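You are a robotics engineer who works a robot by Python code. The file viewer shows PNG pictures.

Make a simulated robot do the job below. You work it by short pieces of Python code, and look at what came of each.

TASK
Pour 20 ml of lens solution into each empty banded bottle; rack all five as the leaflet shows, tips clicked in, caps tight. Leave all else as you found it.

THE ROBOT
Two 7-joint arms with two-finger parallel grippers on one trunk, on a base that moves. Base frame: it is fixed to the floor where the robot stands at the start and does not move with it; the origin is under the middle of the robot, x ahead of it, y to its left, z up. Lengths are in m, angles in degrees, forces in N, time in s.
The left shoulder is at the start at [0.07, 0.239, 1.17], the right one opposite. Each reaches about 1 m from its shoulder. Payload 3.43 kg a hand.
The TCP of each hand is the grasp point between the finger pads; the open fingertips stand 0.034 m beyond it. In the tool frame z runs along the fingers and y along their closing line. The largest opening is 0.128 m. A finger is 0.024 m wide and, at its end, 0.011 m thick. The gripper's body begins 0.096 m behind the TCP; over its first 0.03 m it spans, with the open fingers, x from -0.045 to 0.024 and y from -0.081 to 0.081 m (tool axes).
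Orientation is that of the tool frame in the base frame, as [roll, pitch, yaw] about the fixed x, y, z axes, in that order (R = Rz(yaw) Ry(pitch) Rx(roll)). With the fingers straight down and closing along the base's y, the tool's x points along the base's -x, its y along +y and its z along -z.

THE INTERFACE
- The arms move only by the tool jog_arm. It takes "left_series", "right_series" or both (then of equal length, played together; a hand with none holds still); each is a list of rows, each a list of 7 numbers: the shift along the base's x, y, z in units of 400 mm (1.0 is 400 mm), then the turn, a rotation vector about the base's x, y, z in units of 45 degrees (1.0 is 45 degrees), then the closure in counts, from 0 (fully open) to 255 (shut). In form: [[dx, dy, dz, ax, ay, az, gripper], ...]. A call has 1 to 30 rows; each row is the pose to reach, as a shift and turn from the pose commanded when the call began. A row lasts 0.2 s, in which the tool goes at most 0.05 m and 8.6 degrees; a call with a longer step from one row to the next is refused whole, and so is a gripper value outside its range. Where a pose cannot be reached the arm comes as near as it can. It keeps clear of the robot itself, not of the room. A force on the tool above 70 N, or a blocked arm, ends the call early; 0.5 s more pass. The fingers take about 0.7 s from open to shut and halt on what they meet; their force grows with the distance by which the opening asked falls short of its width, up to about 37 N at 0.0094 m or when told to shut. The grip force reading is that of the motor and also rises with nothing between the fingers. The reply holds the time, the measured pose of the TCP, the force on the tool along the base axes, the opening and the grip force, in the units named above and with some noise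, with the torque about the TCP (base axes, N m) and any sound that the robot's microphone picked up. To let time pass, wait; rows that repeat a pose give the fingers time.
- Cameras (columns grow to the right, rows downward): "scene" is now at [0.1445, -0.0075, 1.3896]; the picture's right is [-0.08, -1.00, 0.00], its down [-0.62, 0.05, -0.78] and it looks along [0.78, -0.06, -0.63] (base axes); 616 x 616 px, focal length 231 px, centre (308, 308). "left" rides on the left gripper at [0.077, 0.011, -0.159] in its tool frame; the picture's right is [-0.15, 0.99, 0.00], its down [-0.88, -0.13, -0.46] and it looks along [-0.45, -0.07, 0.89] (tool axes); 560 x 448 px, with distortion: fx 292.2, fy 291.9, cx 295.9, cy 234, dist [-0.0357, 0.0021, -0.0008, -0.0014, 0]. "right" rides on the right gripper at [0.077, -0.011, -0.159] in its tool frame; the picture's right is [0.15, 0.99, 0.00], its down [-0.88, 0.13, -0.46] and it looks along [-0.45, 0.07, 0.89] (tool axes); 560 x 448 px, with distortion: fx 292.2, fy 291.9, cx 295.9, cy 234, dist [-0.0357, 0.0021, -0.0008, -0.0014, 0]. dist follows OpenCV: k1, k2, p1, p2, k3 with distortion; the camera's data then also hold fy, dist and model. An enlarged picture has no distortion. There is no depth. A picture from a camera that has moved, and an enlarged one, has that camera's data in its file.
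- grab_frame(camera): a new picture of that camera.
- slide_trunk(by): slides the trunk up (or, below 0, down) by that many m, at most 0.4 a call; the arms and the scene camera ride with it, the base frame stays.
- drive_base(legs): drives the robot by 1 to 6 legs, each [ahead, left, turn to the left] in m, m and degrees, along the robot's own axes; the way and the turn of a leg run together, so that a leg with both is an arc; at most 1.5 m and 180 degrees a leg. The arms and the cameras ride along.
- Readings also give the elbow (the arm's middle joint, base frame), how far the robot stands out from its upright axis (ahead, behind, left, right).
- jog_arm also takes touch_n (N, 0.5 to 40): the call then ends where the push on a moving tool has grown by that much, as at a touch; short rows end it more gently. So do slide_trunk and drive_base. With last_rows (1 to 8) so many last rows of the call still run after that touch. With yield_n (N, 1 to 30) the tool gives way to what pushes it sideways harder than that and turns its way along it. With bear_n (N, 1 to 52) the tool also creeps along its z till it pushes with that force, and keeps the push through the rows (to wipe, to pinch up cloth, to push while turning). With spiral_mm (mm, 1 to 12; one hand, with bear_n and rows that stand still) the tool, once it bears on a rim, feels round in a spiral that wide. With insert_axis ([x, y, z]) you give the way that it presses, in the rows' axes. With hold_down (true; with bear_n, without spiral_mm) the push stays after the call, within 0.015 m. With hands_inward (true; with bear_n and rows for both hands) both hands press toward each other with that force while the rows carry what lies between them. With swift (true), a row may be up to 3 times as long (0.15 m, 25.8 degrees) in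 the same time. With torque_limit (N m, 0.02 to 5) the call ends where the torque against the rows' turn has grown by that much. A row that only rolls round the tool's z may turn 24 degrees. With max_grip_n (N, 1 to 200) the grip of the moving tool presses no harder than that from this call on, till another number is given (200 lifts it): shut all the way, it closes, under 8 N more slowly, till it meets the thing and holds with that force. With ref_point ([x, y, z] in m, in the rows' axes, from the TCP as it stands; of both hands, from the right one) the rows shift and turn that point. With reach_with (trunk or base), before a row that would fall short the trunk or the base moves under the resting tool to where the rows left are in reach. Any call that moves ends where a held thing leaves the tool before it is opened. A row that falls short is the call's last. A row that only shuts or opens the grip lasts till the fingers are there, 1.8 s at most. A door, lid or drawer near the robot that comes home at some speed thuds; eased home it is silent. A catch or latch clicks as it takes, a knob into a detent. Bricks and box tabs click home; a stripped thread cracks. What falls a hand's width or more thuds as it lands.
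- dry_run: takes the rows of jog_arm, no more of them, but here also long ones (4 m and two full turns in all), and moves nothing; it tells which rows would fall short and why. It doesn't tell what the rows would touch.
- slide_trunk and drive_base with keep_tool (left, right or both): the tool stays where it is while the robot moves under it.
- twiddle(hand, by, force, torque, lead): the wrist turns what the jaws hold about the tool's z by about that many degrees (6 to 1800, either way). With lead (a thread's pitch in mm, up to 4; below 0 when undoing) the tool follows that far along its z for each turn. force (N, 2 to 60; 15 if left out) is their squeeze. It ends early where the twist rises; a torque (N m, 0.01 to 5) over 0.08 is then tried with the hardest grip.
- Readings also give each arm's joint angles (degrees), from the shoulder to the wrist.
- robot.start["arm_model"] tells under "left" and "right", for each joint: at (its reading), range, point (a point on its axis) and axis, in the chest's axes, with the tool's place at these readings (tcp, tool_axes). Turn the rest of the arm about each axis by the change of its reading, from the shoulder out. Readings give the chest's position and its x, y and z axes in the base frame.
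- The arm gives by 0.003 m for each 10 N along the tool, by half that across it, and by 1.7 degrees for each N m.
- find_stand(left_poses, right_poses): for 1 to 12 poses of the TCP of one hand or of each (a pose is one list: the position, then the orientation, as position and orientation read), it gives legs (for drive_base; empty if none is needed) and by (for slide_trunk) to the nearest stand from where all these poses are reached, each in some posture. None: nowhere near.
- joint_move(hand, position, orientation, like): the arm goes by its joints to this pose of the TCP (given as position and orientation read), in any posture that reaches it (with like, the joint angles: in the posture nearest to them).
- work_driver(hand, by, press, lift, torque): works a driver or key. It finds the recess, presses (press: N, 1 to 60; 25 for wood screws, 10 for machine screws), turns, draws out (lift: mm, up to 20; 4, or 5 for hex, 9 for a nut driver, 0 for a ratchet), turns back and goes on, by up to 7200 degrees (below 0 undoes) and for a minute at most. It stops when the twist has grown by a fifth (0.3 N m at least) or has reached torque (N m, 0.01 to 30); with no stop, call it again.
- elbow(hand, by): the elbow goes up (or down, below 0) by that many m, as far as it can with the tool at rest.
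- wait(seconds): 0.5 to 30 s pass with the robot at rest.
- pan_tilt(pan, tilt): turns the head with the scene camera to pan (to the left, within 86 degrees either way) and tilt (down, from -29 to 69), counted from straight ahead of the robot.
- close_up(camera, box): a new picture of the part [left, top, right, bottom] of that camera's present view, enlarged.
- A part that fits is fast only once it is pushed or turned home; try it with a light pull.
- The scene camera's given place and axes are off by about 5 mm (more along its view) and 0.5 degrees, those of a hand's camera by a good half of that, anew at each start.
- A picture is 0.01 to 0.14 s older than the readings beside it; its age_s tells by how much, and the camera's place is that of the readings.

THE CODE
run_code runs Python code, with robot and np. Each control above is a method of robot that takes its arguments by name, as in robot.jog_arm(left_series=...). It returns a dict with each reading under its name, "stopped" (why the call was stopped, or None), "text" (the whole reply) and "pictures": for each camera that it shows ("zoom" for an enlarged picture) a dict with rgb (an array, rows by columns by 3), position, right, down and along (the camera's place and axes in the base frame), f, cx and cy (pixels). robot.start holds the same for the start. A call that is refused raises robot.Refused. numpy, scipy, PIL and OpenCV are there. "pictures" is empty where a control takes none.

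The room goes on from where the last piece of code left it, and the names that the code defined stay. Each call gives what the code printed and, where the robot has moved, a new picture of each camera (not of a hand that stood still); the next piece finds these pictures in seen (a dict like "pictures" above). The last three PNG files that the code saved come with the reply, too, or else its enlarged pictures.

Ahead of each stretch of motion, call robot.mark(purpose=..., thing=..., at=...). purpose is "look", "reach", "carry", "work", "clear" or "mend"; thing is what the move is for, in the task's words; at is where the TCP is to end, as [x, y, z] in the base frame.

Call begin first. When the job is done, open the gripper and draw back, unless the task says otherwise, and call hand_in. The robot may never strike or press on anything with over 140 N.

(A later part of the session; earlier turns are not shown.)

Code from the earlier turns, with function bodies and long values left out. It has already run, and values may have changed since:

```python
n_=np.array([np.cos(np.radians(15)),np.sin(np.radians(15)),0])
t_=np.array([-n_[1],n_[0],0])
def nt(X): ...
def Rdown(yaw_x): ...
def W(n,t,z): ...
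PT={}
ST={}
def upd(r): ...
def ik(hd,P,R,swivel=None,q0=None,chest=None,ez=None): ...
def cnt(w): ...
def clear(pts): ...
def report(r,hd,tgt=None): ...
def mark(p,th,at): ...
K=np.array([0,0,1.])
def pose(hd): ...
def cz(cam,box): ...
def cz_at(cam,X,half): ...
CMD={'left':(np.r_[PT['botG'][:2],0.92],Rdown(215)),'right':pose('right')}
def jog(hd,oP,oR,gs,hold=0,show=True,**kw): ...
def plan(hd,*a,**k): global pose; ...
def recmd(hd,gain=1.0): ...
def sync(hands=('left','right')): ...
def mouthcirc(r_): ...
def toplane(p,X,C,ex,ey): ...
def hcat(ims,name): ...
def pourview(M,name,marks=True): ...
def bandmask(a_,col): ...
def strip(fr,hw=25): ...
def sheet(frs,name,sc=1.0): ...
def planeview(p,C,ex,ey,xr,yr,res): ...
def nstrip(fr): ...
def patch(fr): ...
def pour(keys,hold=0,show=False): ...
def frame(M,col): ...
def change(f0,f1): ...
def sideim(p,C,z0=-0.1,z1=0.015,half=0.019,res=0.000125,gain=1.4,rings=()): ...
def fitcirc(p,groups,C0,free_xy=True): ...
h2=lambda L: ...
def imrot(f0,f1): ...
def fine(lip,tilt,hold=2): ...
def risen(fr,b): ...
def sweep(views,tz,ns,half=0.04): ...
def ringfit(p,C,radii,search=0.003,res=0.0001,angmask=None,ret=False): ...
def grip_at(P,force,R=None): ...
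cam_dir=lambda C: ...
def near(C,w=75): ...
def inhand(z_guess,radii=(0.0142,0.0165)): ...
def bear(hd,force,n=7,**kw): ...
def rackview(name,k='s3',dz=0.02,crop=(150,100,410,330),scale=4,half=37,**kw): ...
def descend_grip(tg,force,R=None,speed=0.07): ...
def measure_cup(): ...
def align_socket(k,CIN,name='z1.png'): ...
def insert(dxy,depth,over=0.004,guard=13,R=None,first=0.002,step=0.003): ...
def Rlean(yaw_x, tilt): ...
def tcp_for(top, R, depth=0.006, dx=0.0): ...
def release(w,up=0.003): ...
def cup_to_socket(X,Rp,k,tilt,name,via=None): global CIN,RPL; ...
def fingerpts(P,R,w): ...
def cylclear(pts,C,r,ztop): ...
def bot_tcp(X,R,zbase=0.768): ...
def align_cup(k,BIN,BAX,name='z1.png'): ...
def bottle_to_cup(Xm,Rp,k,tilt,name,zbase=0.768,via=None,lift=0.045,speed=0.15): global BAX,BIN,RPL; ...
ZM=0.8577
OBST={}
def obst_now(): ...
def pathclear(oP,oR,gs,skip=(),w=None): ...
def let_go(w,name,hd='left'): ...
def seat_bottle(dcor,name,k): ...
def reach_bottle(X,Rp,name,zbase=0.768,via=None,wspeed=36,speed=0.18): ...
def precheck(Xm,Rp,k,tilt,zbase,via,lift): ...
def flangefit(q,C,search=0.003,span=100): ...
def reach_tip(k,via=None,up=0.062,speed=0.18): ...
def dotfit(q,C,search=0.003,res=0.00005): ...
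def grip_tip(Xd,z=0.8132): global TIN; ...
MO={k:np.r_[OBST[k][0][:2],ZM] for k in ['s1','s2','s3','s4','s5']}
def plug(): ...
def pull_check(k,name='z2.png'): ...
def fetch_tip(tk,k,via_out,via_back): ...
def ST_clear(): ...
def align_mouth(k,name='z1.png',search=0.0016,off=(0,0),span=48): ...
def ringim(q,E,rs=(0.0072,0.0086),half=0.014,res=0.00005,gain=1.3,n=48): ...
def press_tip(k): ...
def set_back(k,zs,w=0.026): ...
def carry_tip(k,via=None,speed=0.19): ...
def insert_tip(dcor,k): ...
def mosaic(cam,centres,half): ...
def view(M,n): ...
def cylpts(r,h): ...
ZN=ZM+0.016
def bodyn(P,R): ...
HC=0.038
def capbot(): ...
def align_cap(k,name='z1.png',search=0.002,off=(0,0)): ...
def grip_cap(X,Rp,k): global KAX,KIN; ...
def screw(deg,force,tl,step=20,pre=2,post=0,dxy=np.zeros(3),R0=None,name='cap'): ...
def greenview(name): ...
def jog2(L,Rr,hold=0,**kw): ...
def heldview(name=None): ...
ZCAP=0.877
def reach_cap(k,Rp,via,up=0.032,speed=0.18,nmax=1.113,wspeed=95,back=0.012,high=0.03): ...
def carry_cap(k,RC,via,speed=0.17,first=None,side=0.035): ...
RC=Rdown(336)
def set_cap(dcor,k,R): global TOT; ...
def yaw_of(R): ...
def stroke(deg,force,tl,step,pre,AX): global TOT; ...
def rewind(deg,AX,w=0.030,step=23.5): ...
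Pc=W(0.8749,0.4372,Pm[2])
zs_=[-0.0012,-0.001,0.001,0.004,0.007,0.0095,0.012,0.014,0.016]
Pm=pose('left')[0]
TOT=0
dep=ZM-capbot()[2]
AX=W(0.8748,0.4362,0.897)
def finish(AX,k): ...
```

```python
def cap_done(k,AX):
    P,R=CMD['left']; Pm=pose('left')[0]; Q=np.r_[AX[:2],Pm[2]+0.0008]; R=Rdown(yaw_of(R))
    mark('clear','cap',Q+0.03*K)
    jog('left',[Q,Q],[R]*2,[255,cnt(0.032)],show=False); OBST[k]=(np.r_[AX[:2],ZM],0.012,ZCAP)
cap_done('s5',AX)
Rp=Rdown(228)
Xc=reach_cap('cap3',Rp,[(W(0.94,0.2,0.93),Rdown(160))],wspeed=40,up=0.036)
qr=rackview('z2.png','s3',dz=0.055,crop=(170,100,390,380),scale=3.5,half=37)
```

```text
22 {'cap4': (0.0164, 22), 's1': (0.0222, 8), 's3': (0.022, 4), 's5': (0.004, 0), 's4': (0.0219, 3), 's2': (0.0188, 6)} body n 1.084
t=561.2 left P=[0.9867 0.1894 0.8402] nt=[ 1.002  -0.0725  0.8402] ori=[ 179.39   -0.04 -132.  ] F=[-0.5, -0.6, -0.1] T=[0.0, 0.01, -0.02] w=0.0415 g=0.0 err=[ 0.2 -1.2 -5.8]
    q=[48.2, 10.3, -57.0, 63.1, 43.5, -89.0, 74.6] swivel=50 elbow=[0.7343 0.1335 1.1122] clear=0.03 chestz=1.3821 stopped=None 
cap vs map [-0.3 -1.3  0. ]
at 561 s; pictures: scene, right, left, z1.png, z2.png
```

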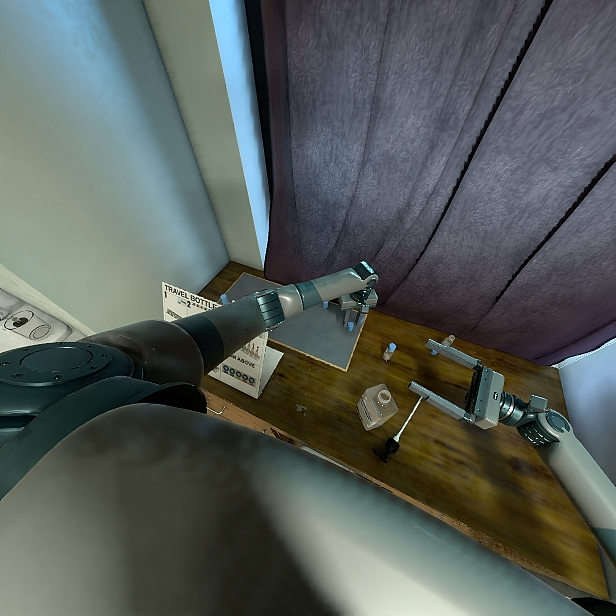

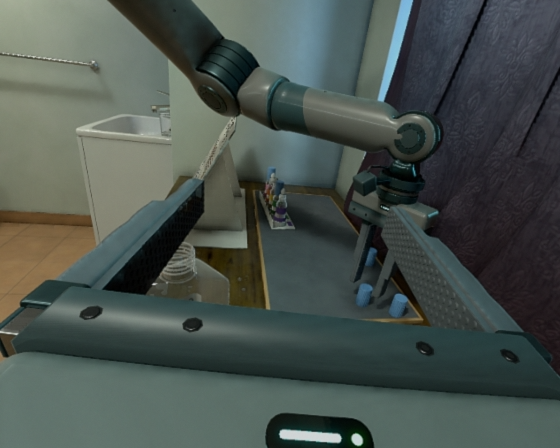

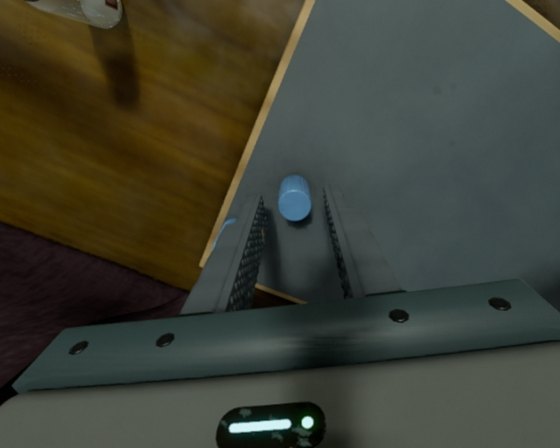

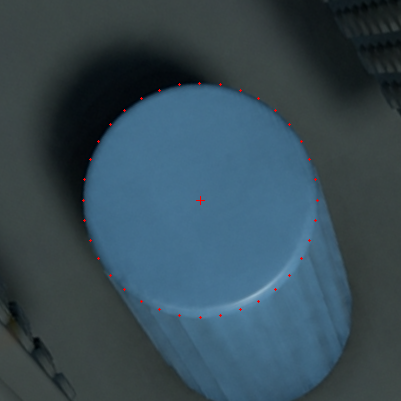

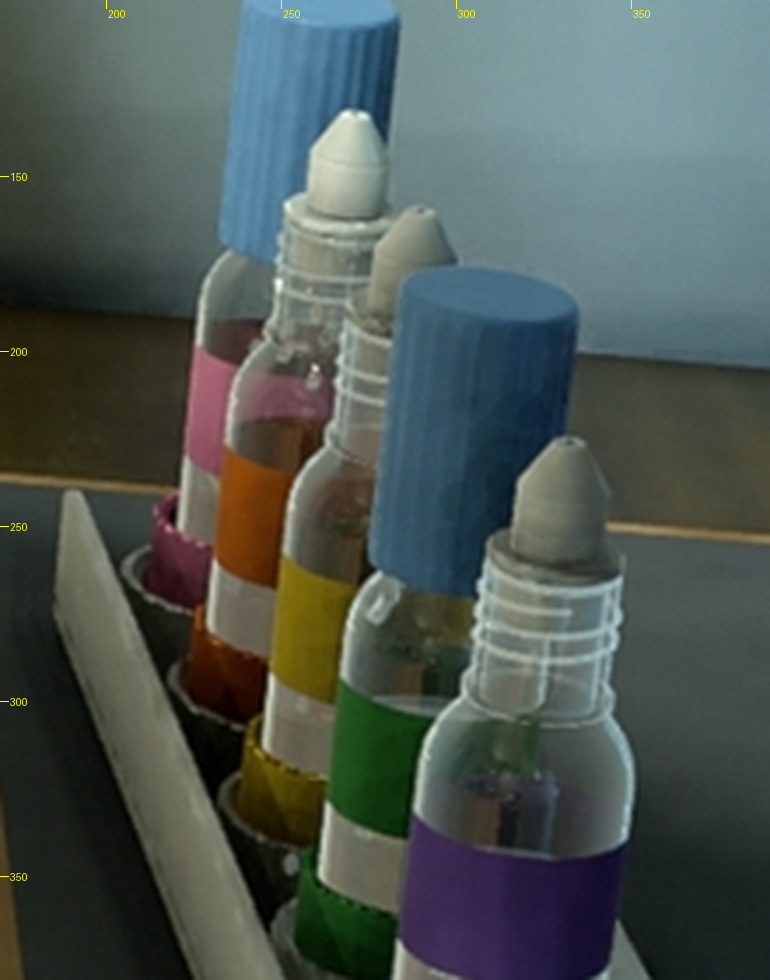

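```python
recmd('left',0.7)
for P_,sw in[(W(1.002,-0.072,0.824),50),(W(0.985,-0.06,0.87),50),(W(0.97,0.06,0.92),55),(W(0.95,0.2,0.94),63),(W(0.877,0.392,0.89),78)]:
    q_,e,pts=ik('left',P_,Rdown(250),sw); print(nt(P_),clear(pts))
def set_cap(dcor,k,R):
    global TOT
    Pm=pose('left')[0]; Pc=np.r_[(Pm+dcor)[:2],Pm[2]]; h=capbot()[2]-ZM
    zs=np.r_[np.linspace(0.002,h+0.009,7),h+0.0115,h+0.014,h+0.016]
    mark('carry','cap',Pc-(h+0.013)*K)
    r=jog('left',[Pc-z*K for z in zs],[R]*len(zs),[255]*len(zs),touch_n=4)
    Pm=pose('left')[0]; CMD['left']=(np.r_[(Pc[:2]*0.6+Pm[:2]*0.4),Pm[2]-0.0005],R); TOT=0
    dep=ZM-capbot()[2]; print('cap bottom below mouth mm',round(dep*1000,1)); return dep
def align_cap(k,name='z1.png',search=0.0012,off=(0,0)):
    q=cz('left',[245,145,345,225]); P,R=pose('left'); B=capbot(); C=np.r_[MO[k][:2],ZM+0.0012]+off[0]*n_+off[1]*t_
    a0=np.arctan2(-(q['position']-C)@n_,-(q['position']-C)@t_)
    E=ringfit(q,C,[0.0087],search=search,angmask=lambda th:np.cos(th-a0)>np.cos(np.radians(45)))
    d_=E-B; print(k,'flange vs map',(nt(E)-nt(MO[k]))*1000,'flange-capbottom',nt(d_)*1000)
    qr=cz_at('right',MO[k]+0.012*K,37)
    im=sideim(qr,np.r_[B[:2],ZM],z0=-0.008,z1=0.028,half=0.018,res=0.000064,gain=1.4)
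    hcat([ringim(q,E,(0.0087,),half=0.018,res=0.000064),im],name); return d_
def carry_cap(k,RC,via,speed=0.17,first=None,side=0.035):
    P,R0=CMD['left']; hover=np.r_[MO[k][:2],ZN+0.007+HC]-RC@KIN
    wps=[(P+(0.04*K-0.02*n_ if first is None else first),R0)]+via+([(hover+0.016*K+side*n_,RC)] if side else [])+[(hover+0.014*K,RC),(hover,RC)]
    oP,oR,gs=plan('left',wps,speed=speed,wspeed=40,round_=0.015)
    pc=pathclear(oP,oR,gs,w=0.024,skip=(k,)); bn=max(bodyn(a,b) for a,b in zip(oP,oR))
    bc=min(min((np.linalg.norm((a-C)[:2])-r_-0.012) if a[2]-0.056<zt+0.0005 else 1 for a in oP) for kk,(C,r_,zt) in OBST.items())
    print(len(oP),pc,'body n',round(bn,4),'cap clear',round(bc,4)); assert min([v[0] for v in pc.values()]+[bc])>0.006 and bn<1.118
    mark('carry','cap',hover-0.038*K)
    r=jog('left',oP,oR,gs,hold=3); recmd('left',0.5)
    return align_cap(k)
grip_cap(Xc,Rp,'cap3')
RC=Rdown(330)
d_=carry_cap('s4',RC,[(W(0.965,0.10,0.94),Rdown(265))],first=0.05*K-0.01*n_,speed=0.19)
```

```text
[ 1.002 -0.072  0.824] 0.027
[ 0.985 -0.06   0.87 ] 0.029
[0.97 0.06 0.92] 0.055
[0.95 0.2  0.94] 0.09
[0.877 0.392 0.89 ] 0.082
t=563.1 left P=[0.9852 0.1895 0.8246] nt=[ 1.0006 -0.0719  0.8246] ori=[ 179.76    0.43 -132.14] F=[-0.2, 1.1, 0.5] T=[-0.01, 0.01, -0.01] w=0.0228 g=37.1 err=[-1.4  0.3  0.6]
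    q=[47.4, 9.9, -57.2, 61.5, 42.6, -86.9, 74.0] swivel=50 elbow=[0.7306 0.1306 1.1073] clear=0.027 chestz=1.3821 stopped=None 
cap top in tool [-0.3979 -0.2438 18.6   ] [ 0.0075 -0.0043  1.    ]
19 {'cap4': (0.0263, 0), 's5': (0.0282, 18)} body n 1.0815 cap clear 0.0415
t=568.4 left P=[0.7452 0.6066 0.9376] nt=[0.8768 0.3931 0.9376] ori=[-179.92    0.3   -30.03] F=[-0.3, 0.0, 0.0] T=[-0.01, 0.04, 0.01] w=0.0227 g=37.1 err=[0.2 2.  0.3]
    q=[21.4, 50.3, -12.6, 88.5, 52.1, -100.6, 142.7] swivel=56 elbow=[0.5376 0.4111 1.1346] clear=0.094 chestz=1.3825 stopped=None 
s4 flange vs map [ 0.8 -0.4  1.2] flange-capbottom [  0.3  -2.5 -22.1]
at 568 s; pictures: scene, right, left, z1.png
```

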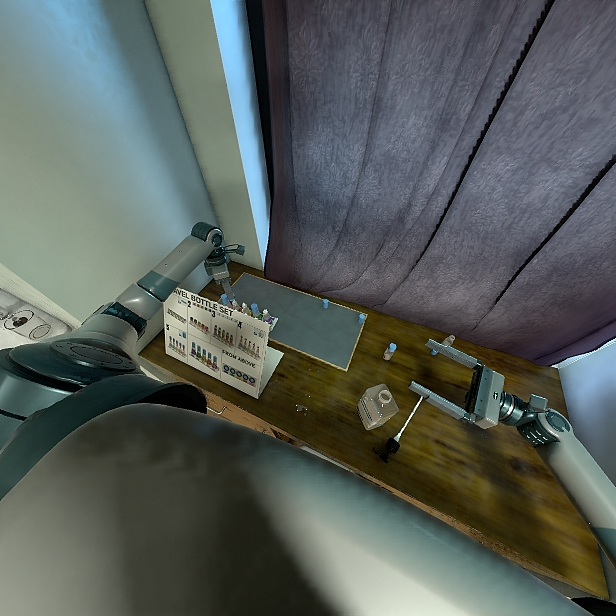

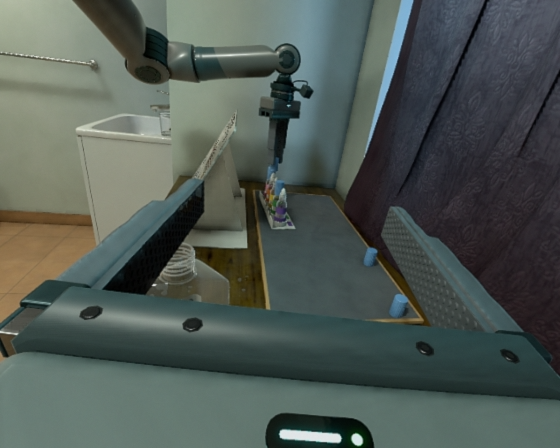

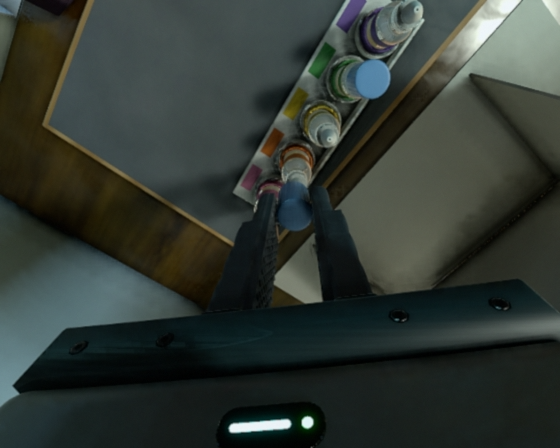

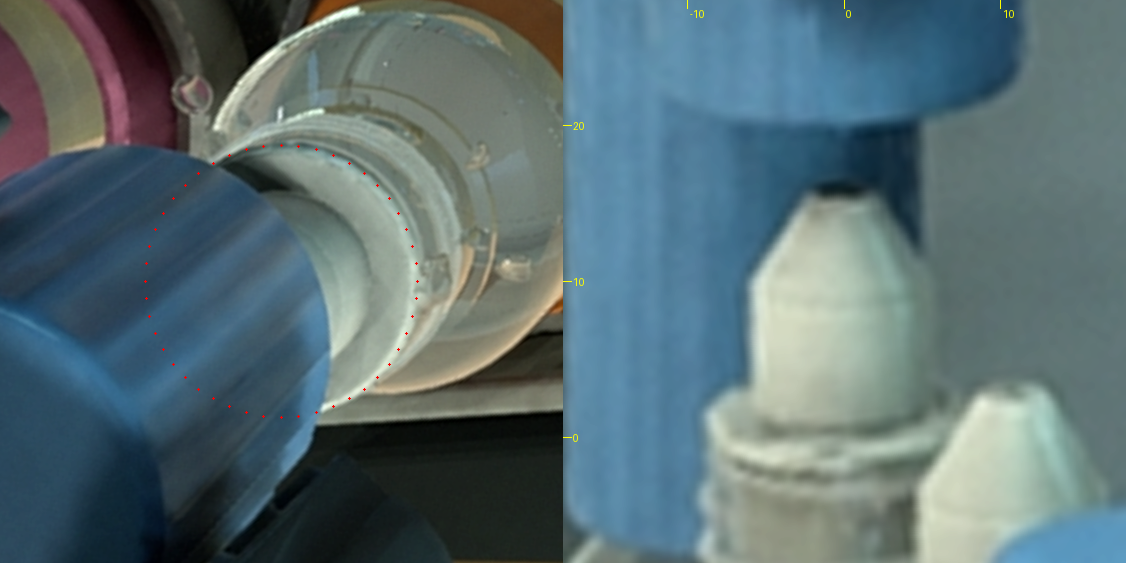

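```python
mark('carry','cap',CMD['left'][0]-0.038*K)
r=upd(robot.elbow(hand='left',by=0.12)); sync(); report(r,'left',CMD['left'][0]); recmd('left',0.5)
d_=align_cap('s4',off=(0.0006,-0.0003))
```

```text
t=570.2 left P=[0.7441 0.6074 0.9373] nt=[0.876  0.3941 0.9373] ori=[179.97   0.01 -30.01] F=[0.3, -0.2, 0.3] T=[0.02, -0.01, 0.0] w=0.0227 g=37.4 err=[-1.   1.7 -0.2]
    q=[42.6, 67.0, -56.4, 88.8, 73.1, -78.5, 153.9] swivel=88 elbow=[0.5505 0.4712 1.25  ] clear=0.134 chestz=1.3793 stopped=None 
s4 flange vs map [0.2 0.4 1.2] flange-capbottom [  0.4  -2.4 -21.8]
at 570 s; pictures: scene, z1.png
```

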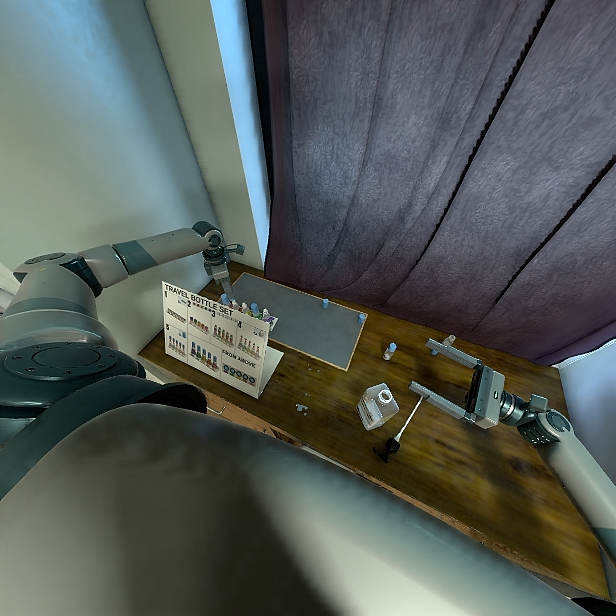

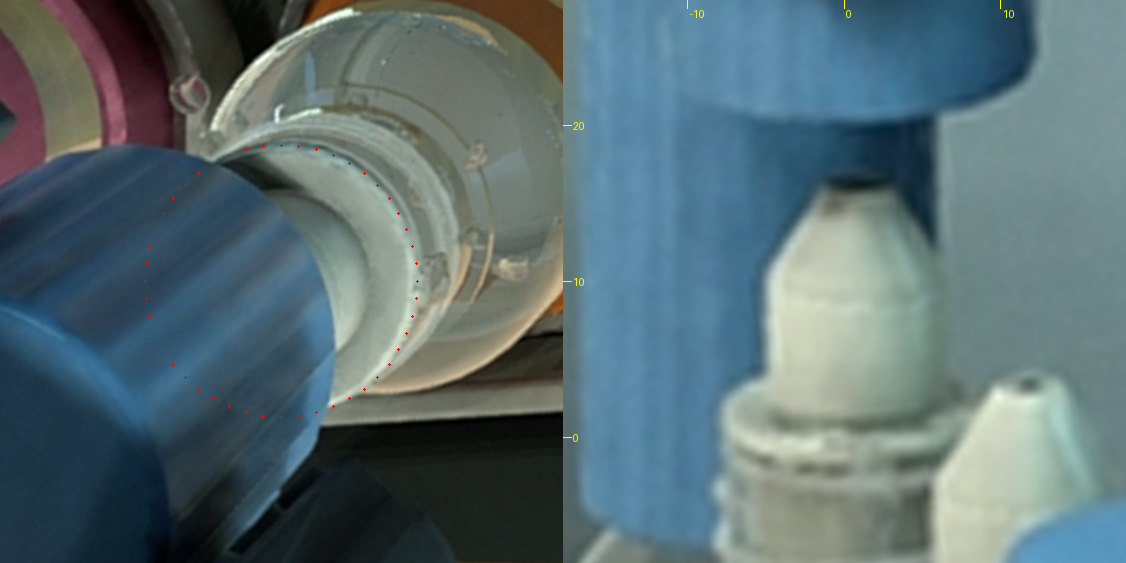

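```python
recmd('left',0.6)
def finish(AX,k):
    r=rewind(305,AX,w=0.029)
    r=stroke(505-TOT,16,0.12,23.9,1,AX)
    if not r['stopped']: r=stroke(84,45,0.2,7,2,AX)
    return r
AX=pose('left')[0]+0.0004*n_-0.0024*t_
dep=set_cap(0.0004*n_-0.0024*t_,'s4',RC)
if dep>0.0105:
    r=stroke(310,15,0.15,23.9,1,AX)
qr=rackview('z2.png','s4',dz=0.07,crop=(200,140,360,300),scale=5,half=37)
```

```text
t=572.1 left P=[0.7471 0.6046 0.918 ] nt=[0.8781 0.3906 0.918 ] ori=[179.9    0.05 -30.13] F=[-0.4, -0.2, 1.9] T=[0.0, 0.02, 0.0] w=0.0227 g=36.8 err=[ 1.9 -0.5 19.7]
    q=[41.4, 65.3, -56.6, 86.8, 72.0, -77.1, 153.5] swivel=88 elbow=[0.5552 0.4653 1.2385] clear=0.116 chestz=1.3793 stopped=stopped in row 7 (left hand): the force on the tool changed by as much as was asked; the commanded pose now lies on the row's line, as far along as the tool got ["stopped in row 7 (left hand): the force on the tool changed by as much as was asked; the commanded pose now lies on the row's line, as far along as the tool got"]
cap bottom below mouth mm -3.7
at 572 s; pictures: scene, left, z2.png
```

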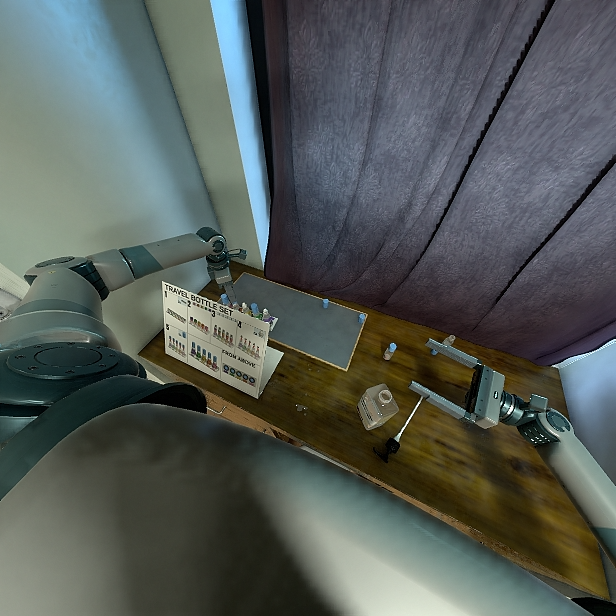

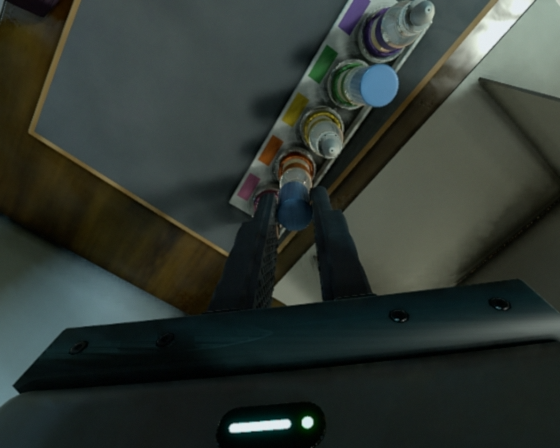

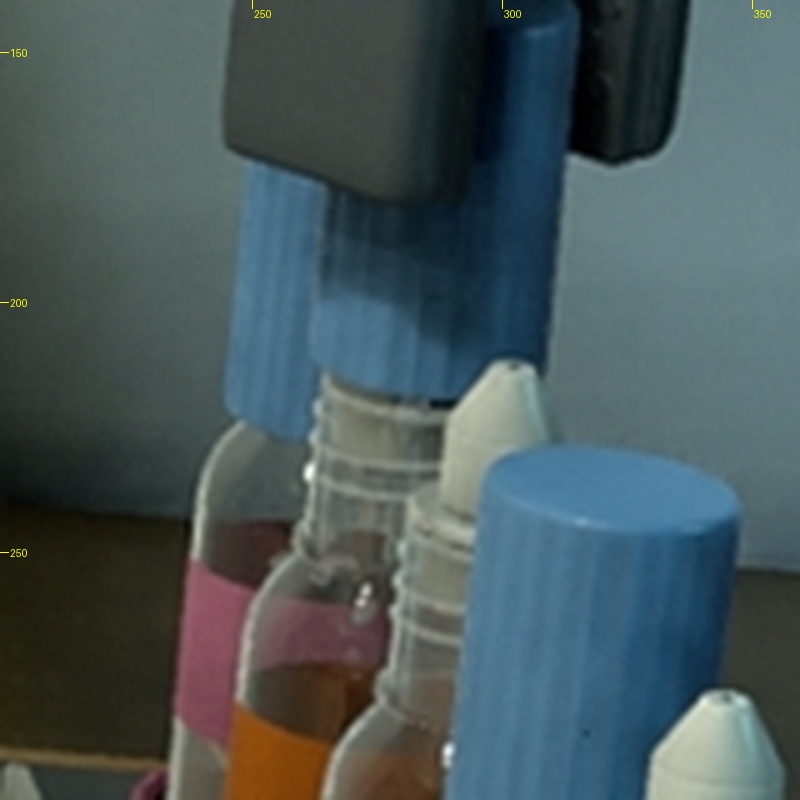

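```python
def lower_cap(dcor,lift=0.0012):
    global TOT
    Pm=pose('left')[0]; Pc=Pm+np.r_[dcor[:2],0]; h=capbot()[2]-ZM
    zs_=([-lift,-lift] if lift else [0.0005])+list(np.arange(h-0.001,h+0.009,0.003))+[h+0.0115,h+0.014,h+0.016]
    r=jog('left',[Pc-z*K for z in zs_],[RC]*len(zs_),[255]*len(zs_),touch_n=5)
    Pm=pose('left')[0]; CMD['left']=(np.r_[(Pc[:2]*0.6+Pm[:2]*0.4),Pm[2]-0.0005],RC); TOT=0
    dep=ZM-capbot()[2]; print('cap bottom below mouth mm',round(dep*1000,1)); return dep
Pm=pose('left')[0]; CMD['left']=(np.r_[(Pm*0.75+0.25*AX)[:2],Pm[2]],RC); AX=Pm-0.002*n_+0.001*t_
mark('mend','cap',AX-0.017*K)
dep=lower_cap(-0.002*n_+0.001*t_)
if dep>0.0105:
    r=stroke(310,15,0.15,23.9,1,AX)
qr=rackview('z2.png','s4',dz=0.07,crop=(200,140,360,300),scale=5,half=37)
```

```text
t=573.7 left P=[0.7445 0.6059 0.9136] nt=[0.876  0.3925 0.9136] ori=[179.83  -0.11 -30.01] F=[0.1, -0.8, 1.3] T=[-0.05, -0.01, 0.02] w=0.0227 g=37.6 err=[-0.4  0.8 15.3]
    q=[40.9, 65.5, -56.4, 86.8, 72.0, -76.7, 153.2] swivel=88 elbow=[0.5532 0.4661 1.2382] clear=0.114 chestz=1.3792 stopped=stopped in row 6 (left hand): the force on the tool changed by as much as was asked; the commanded pose now lies on the row's line, as far along as the tool got ["stopped in row 6 (left hand): the force on the tool changed by as much as was asked; the commanded pose now lies on the row's line, as far along as the tool got"]
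cap bottom below mouth mm 0.7
at 574 s; pictures: scene, z2.png
```

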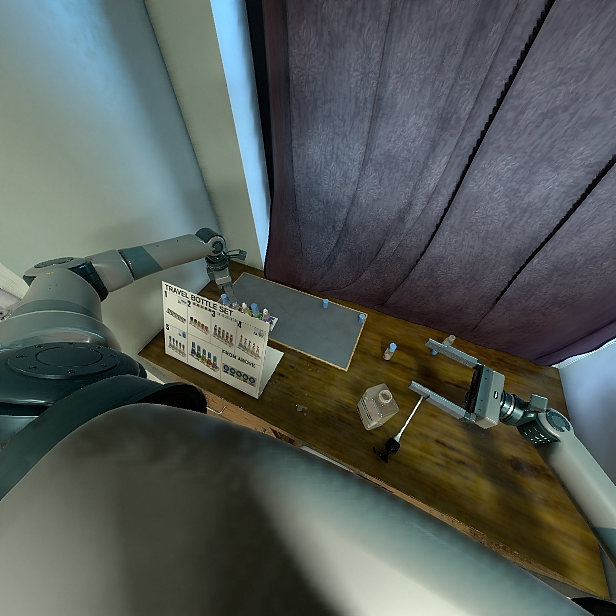

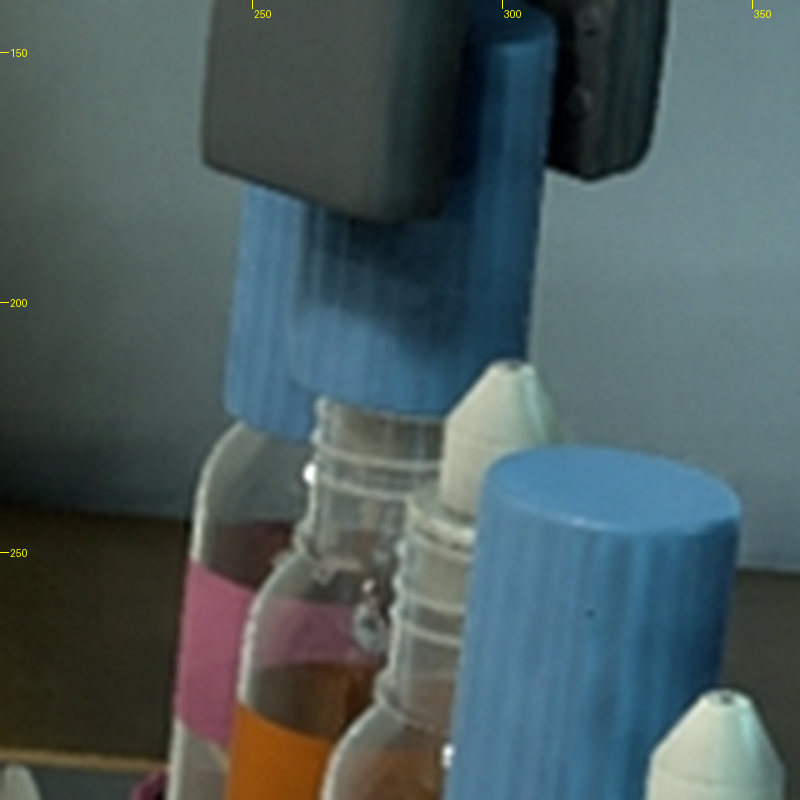

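```python
Pm=pose('left')[0]; CMD['left']=(np.r_[(Pm*0.7+0.3*AX)[:2],Pm[2]],RC); AX=Pm+0.0002*n_-0.0016*t_
mark('mend','cap',AX-0.013*K)
dep=lower_cap(0.0002*n_-0.0016*t_)
if dep>0.0105:
    r=stroke(310,15,0.15,23.9,1,AX)
qr=rackview('z2.png','s4',dz=0.07,crop=(200,140,360,300),scale=5,half=37)
```

```text
t=575.9 left P=[0.7434 0.6028 0.902 ] nt=[0.874  0.3898 0.902 ] ori=[-179.88   -0.12  -30.08] F=[0.7, 0.0, 3.8] T=[-0.03, 0.0, -0.02] w=0.0227 g=36.7 err=[-1.8 -1.6  3.7]
    q=[39.8, 64.8, -56.5, 86.3, 71.2, -75.4, 153.4] swivel=89 elbow=[0.5529 0.4631 1.2323] clear=0.103 chestz=1.3794 stopped=None 
cap bottom below mouth mm 12.3
t=580.5 left P=[0.7444 0.6027 0.8979] nt=[0.8751 0.3895 0.8979] ori=[-179.97   -0.44   20.32] F=[1.8, 0.3, 14.5] T=[-0.06, -0.16, 0.04] w=0.0224 g=37.2 err=[ 0.5 -1.4 -3.6]
    q=[48.4, 66.3, -69.9, 85.6, 74.9, -70.1, -154.8] swivel=96 elbow=[0.5619 0.466  1.2562] clear=0.107 chestz=1.3797 stopped=None 
   turned 309.6 total 309.6 cap below mouth 16.4 Tz 0.04 Fz 14.5 off axis [-1.1 -1.4]
at 581 s; pictures: scene, right, left, z2.png
```

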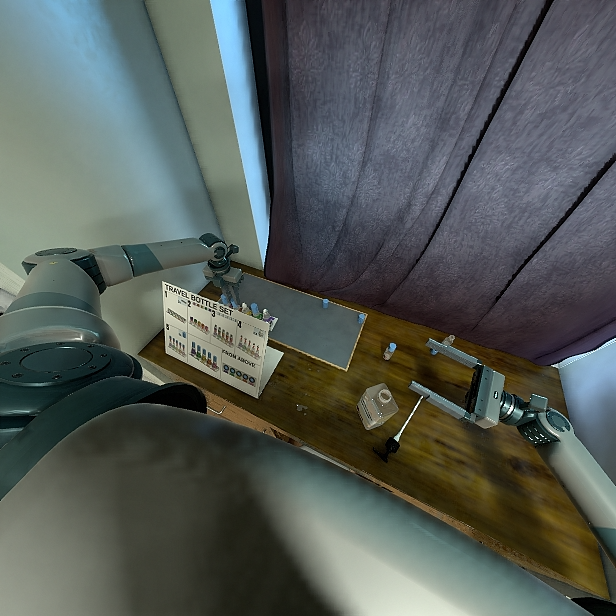

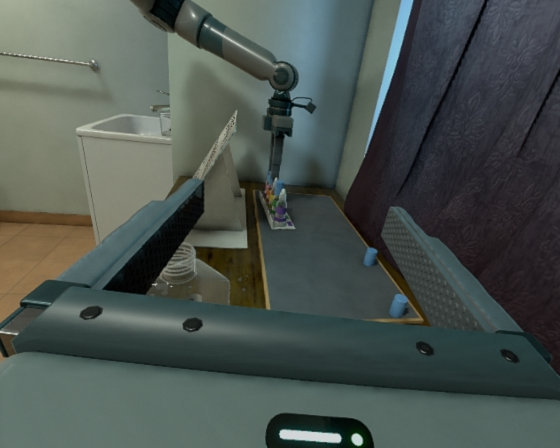

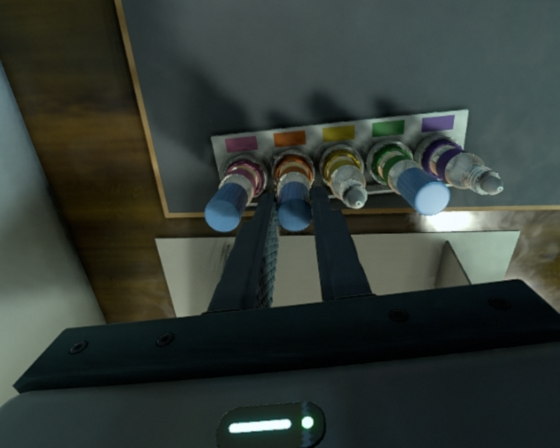

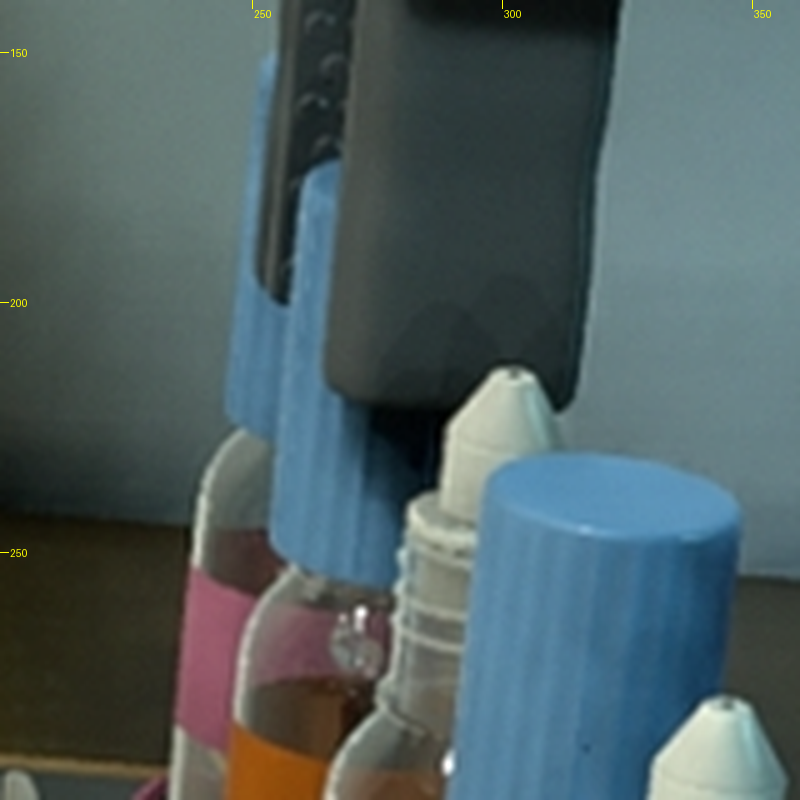

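```python
CMD['left']=(CMD['left'][0]-0.0008*n_-0.001*t_,CMD['left'][1])
r=finish(AX,'s4')
qr=rackview('z2.png','s4',dz=0.07,crop=(200,140,360,300),scale=5,half=37)
```

```text
t=584.6 left P=[0.7455 0.6041 0.8976] nt=[0.8764 0.3906 0.8976] ori=[-179.96   -0.12  -34.84] F=[0.2, 0.6, -0.3] T=[0.0, 0.01, -0.02] w=0.0224 g=36.9 err=[ 0.3 -0.3 -0.9]
    q=[34.1, 62.4, -47.0, 85.5, 67.8, -79.1, 146.7] swivel=83 elbow=[0.5482 0.4562 1.2101] clear=0.095 chestz=1.3793 stopped=None 
t=587.7 left P=[0.7457 0.6038 0.8955] nt=[0.8766 0.3903 0.8955] ori=[-179.93    0.23  130.06] F=[1.4, -1.5, 15.2] T=[-0.17, -0.04, 0.02] w=0.0224 g=37.7 err=[ 1.8 -0.2 -3. ]
    q=[41.9, 64.5, -59.8, 84.6, 72.3, -73.9, -47.0] swivel=90 elbow=[0.5571 0.4597 1.2346] clear=0.1 chestz=1.3786 stopped=None 
   turned 195.1 total 504.7 cap below mouth 18.8 Tz 0.02 Fz 15.2 off axis [ 0.4 -0.6]
t=589.9 left P=[0.7477 0.6065 0.8949] nt=[0.8792 0.3923 0.8949] ori=[179.96   0.24  96.72] F=[-1.3, -2.9, 8.1] T=[-0.29, 0.18, -0.02] w=0.0224 g=37.1 err=[6.  3.  6.2]
    q=[43.0, 64.9, -61.3, 84.6, 72.8, -73.3, -80.3] swivel=91 elbow=[0.5587 0.4636 1.2382] clear=0.102 chestz=1.379 stopped=stopped in row 9 (left hand): the torque grew by the amount asked; the commanded pose is now the measured one ['stopped in row 9 (left hand): the torque grew by the amount asked; the commanded pose is now the measured one']
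   turned 33.3 total 538.0 cap below mouth 19.4 Tz -0.02 Fz 8.1 off axis [3.  1.4]
at 590 s; pictures: scene, right, left, z2.png
```

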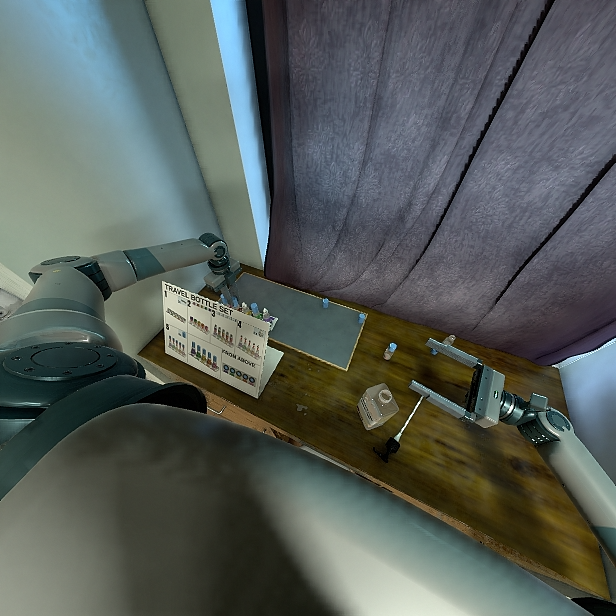

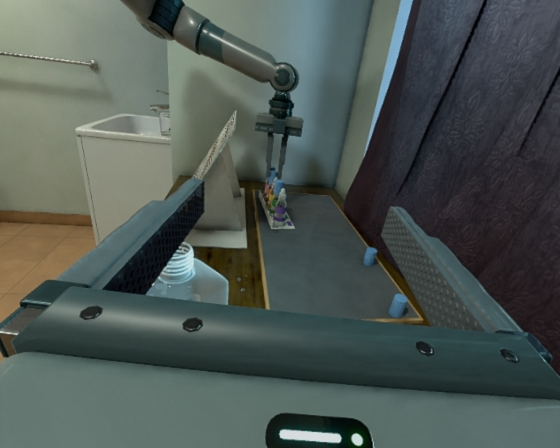

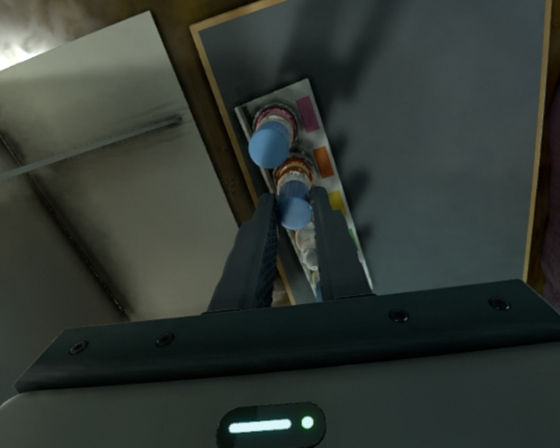

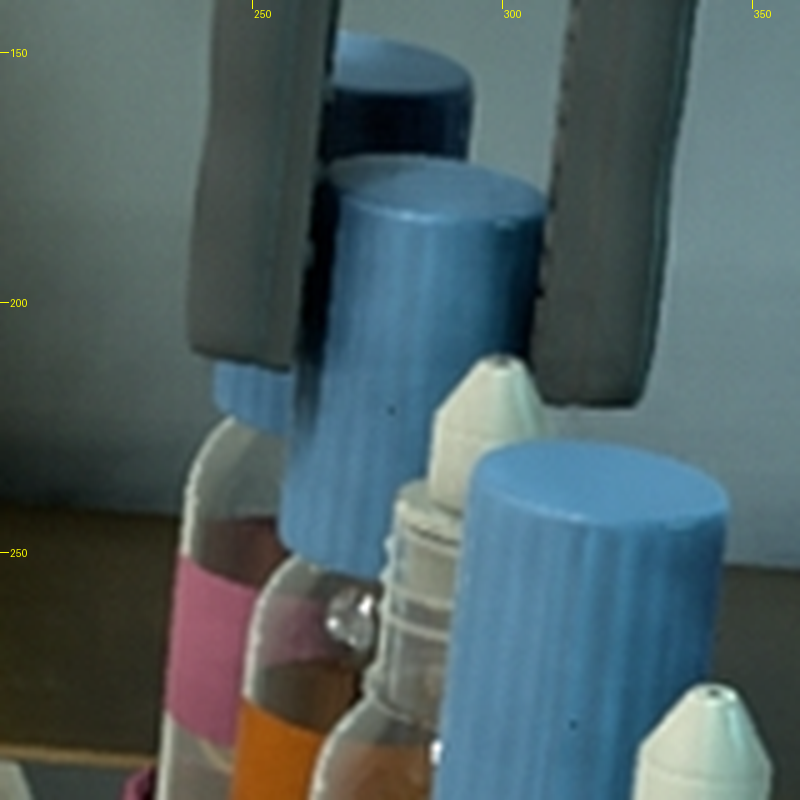

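```python
def botview(k):
    qr=cz_at('right',MO[k]-0.025*K,37); C=np.r_[(capbot())[:2],ZM]
    return sideim(qr,C,z0=-0.045,z1=-0.005,half=0.02,res=0.00008,gain=1.5)
i0=botview('s4')
r=stroke(15,45,0.28,5,2,AX)
i1=botview('s4'); hcat([i0,i1],'z1.png')
```

```text
t=591.6 left P=[0.7441 0.604  0.8949] nt=[0.8751 0.3908 0.8949] ori=[178.66  -0.8   82.31] F=[-0.2, -0.3, 45.5] T=[-0.05, 0.12, 0.14] w=0.0224 g=36.7 err=[ 2.4  0.6 -0. ]
    q=[42.5, 65.2, -62.0, 85.0, 72.2, -71.2, -94.1] swivel=92 elbow=[0.5523 0.4595 1.2426] clear=0.101 chestz=1.3806 stopped=None 
   turned 14.4 total 552.4 cap below mouth 19.4 Tz 0.14 Fz 45.5 off axis [-1.1 -0.1]
at 592 s; pictures: scene, right, left, z1.png
```

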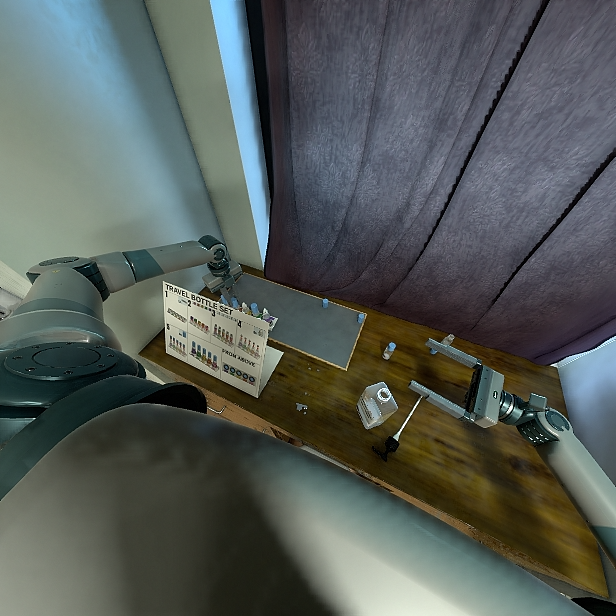

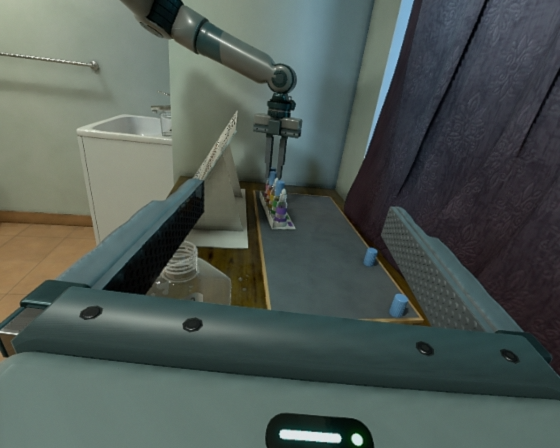

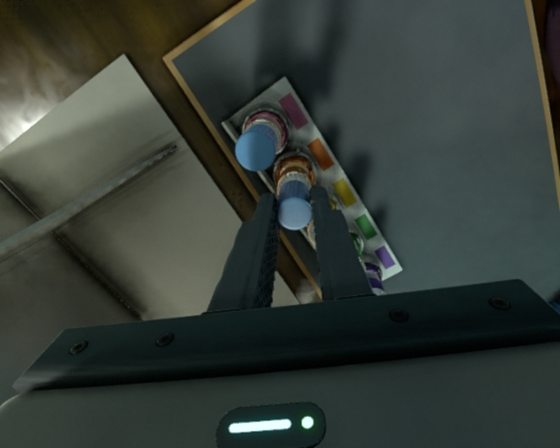

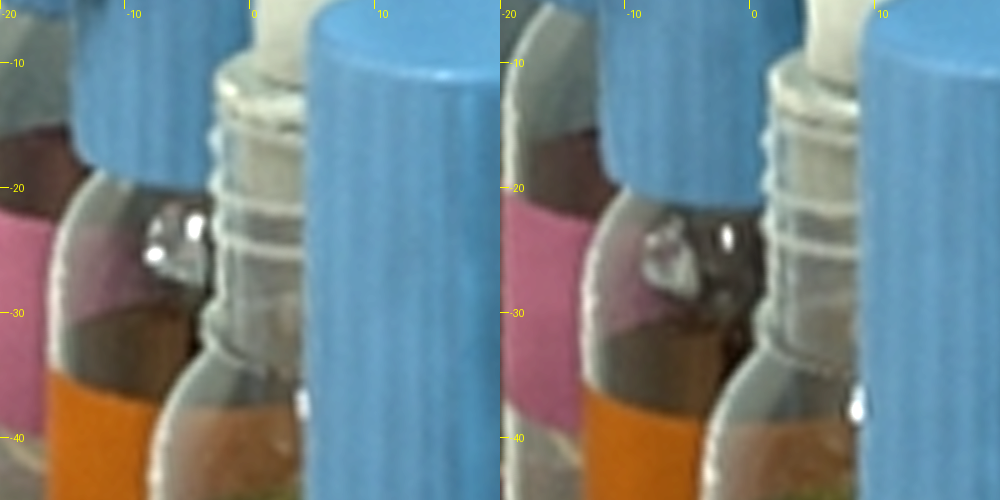

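```python
def cap_done(k,AX):
    P,R=CMD['left']; Pm=pose('left')[0]; Q=np.r_[AX[:2],Pm[2]+0.0008]; R=Rdown(yaw_of(R))
    mark('clear','cap',Q+0.03*K); n=2 if Pm[2]-P[2]>0.006 else 1
    jog('left',[Q]*(n+1),[R]*(n+1),[255]*n+[cnt(0.032)],show=False); OBST[k]=(np.r_[AX[:2],ZM],0.012,ZCAP)
for P_,sw in[(W(0.96,0.17,0.94),55),(W(1.0,0.03,0.92),45),(W(1.059,-0.103,0.824),45),(W(1.0,0.05,0.95),38),(W(0.97,0.2,0.96),40),(W(0.88,0.346,0.892),40)]:
    q_,e,pts=ik('left',P_,Rdown(200),sw); print(nt(P_),sw,clear(pts),round(e,1))
cap_done('s4',AX)
Rp=Rdown(195)
Xc=reach_cap('cap4',Rp,[(W(0.96,0.17,0.94),Rdown(160)),(W(1.02,-0.04,0.905),Rdown(195))],wspeed=40,up=0.036,nmax=1.108)
```

```text
[0.96 0.17 0.94] 55 0.072 0.0
[1.   0.03 0.92] 45 0.04 0.0
[ 1.059 -0.103  0.824] 45 0.123 0.0
[1.   0.05 0.95] 38 0.036 0.0
[0.97 0.2  0.96] 40 0.055 0.0
[0.88  0.346 0.892] 40 0.037 0.0
23 {'s1': (0.0296, 7), 's3': (0.0216, 0), 's5': (0.0172, 0), 's4': (0.004, 0), 's2': (0.0237, 5)} body n 1.103
t=598.8 left P=[1.0474 0.1737 0.8436] nt=[ 1.0567 -0.1033  0.8436] ori=[ 179.64   -0.19 -165.27] F=[-0.2, 1.0, -0.2] T=[-0.01, -0.01, 0.02] w=0.0415 g=0.0 err=[-1.  -1.3 -2.4]
    q=[56.1, 0.8, -58.7, 40.5, 45.8, -81.6, 33.9] swivel=51 elbow=[0.7675 0.0608 1.1561] clear=0.091 chestz=1.3802 stopped=None 
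cap vs map [-0.4 -0.2  0. ]
at 599 s; pictures: scene, right, left, z1.png
```

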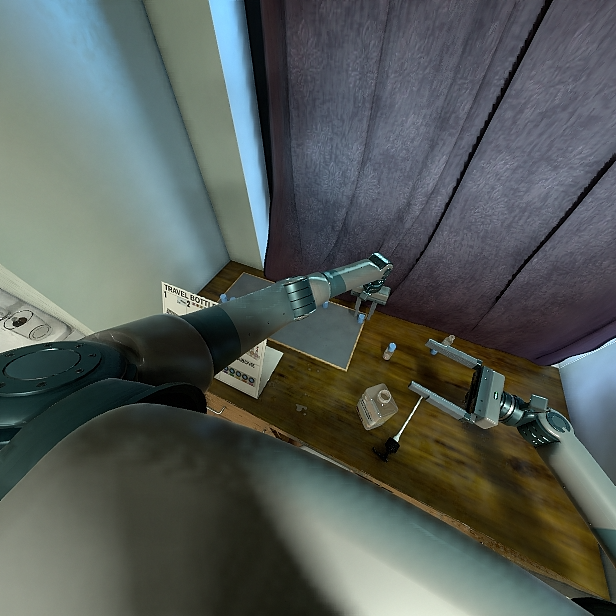

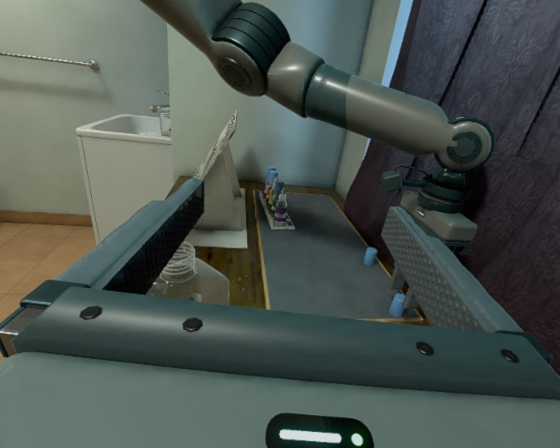

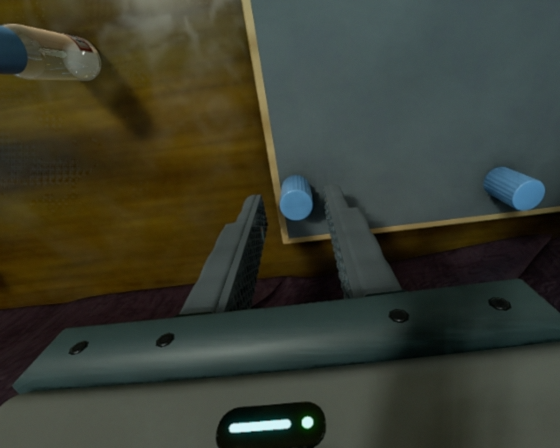

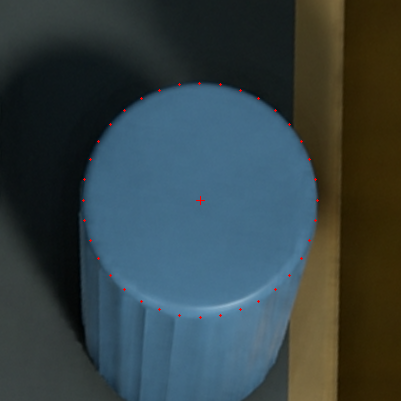

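```python
qc=cz_at('left',np.r_[PT['cap2'][:2],0.8],45); C2=ringfit(qc,np.r_[PT['cap2'][:2],0.806],[0.0117],search=0.005); print('cap2',nt(C2),nt(PT['cap2']))
recmd('left',0.6)
grip_cap(Xc,Rp,'cap4')
r=upd(robot.elbow(hand='left',by=0.05)); sync(); report(r,'left',CMD['left'][0])
RC=Rdown(324)
d_=carry_cap('s3',RC,[(W(1.0,-0.03,0.91),Rdown(205)),(W(0.965,0.14,0.95),Rdown(262))],first=0.04*K-0.015*n_,speed=0.19)
```

```text
cap2 [1.0751 0.0659 0.806 ] [1.0736 0.0652 0.8061]
t=600.9 left P=[1.0484 0.1752 0.8235] nt=[ 1.0581 -0.1021  0.8235] ori=[ 179.8    -0.17 -164.94] F=[-0.5, -0.1, 0.0] T=[-0.02, 0.0, -0.01] w=0.0228 g=37.0 err=[ 0.3  0.5 -0.5]
    q=[55.9, -1.0, -58.3, 34.8, 45.6, -78.1, 31.5] swivel=51 elbow=[0.7659 0.0475 1.1555] clear=0.098 chestz=1.3802 stopped=None 
cap top in tool [-1.1775 -0.3983 17.5201] [-0.0029 -0.0035  1.    ]
t=602.5 left P=[1.0485 0.1749 0.8234] nt=[ 1.0581 -0.1024  0.8234] ori=[ 179.8    -0.16 -164.93] F=[0.3, -0.7, 0.8] T=[0.0, 0.01, 0.0] w=0.0228 g=36.8 err=[ 0.3 -0.  -0.3]
    q=[66.2, 1.2, -97.6, 35.0, 82.0, -66.1, 37.8] swivel=91 elbow=[0.7929 0.0589 1.2036] clear=0.138 chestz=1.3797 stopped=None 
23 {'s4': (0.029, 22), 's2': (0.0287, 22)} body n 1.1005 cap clear 0.1445
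t=608.5 left P=[0.7592 0.561  0.934 ] nt=[0.8785 0.3454 0.934 ] ori=[179.85   0.14 -35.84] F=[0.4, -0.6, 0.1] T=[-0.01, 0.04, -0.01] w=0.0228 g=36.8 err=[-1.7 -0.1 -2.2]
    q=[70.3, 67.0, -95.8, 93.1, 80.4, -66.7, 158.4] swivel=104 elbow=[0.5915 0.4693 1.3115] clear=0.149 chestz=1.3808 stopped=None 
s3 flange vs map [ 0.  -0.1  1.2] flange-capbottom [  1.9  -0.4 -19.6]
at 609 s; pictures: scene, right, left, z1.png
```

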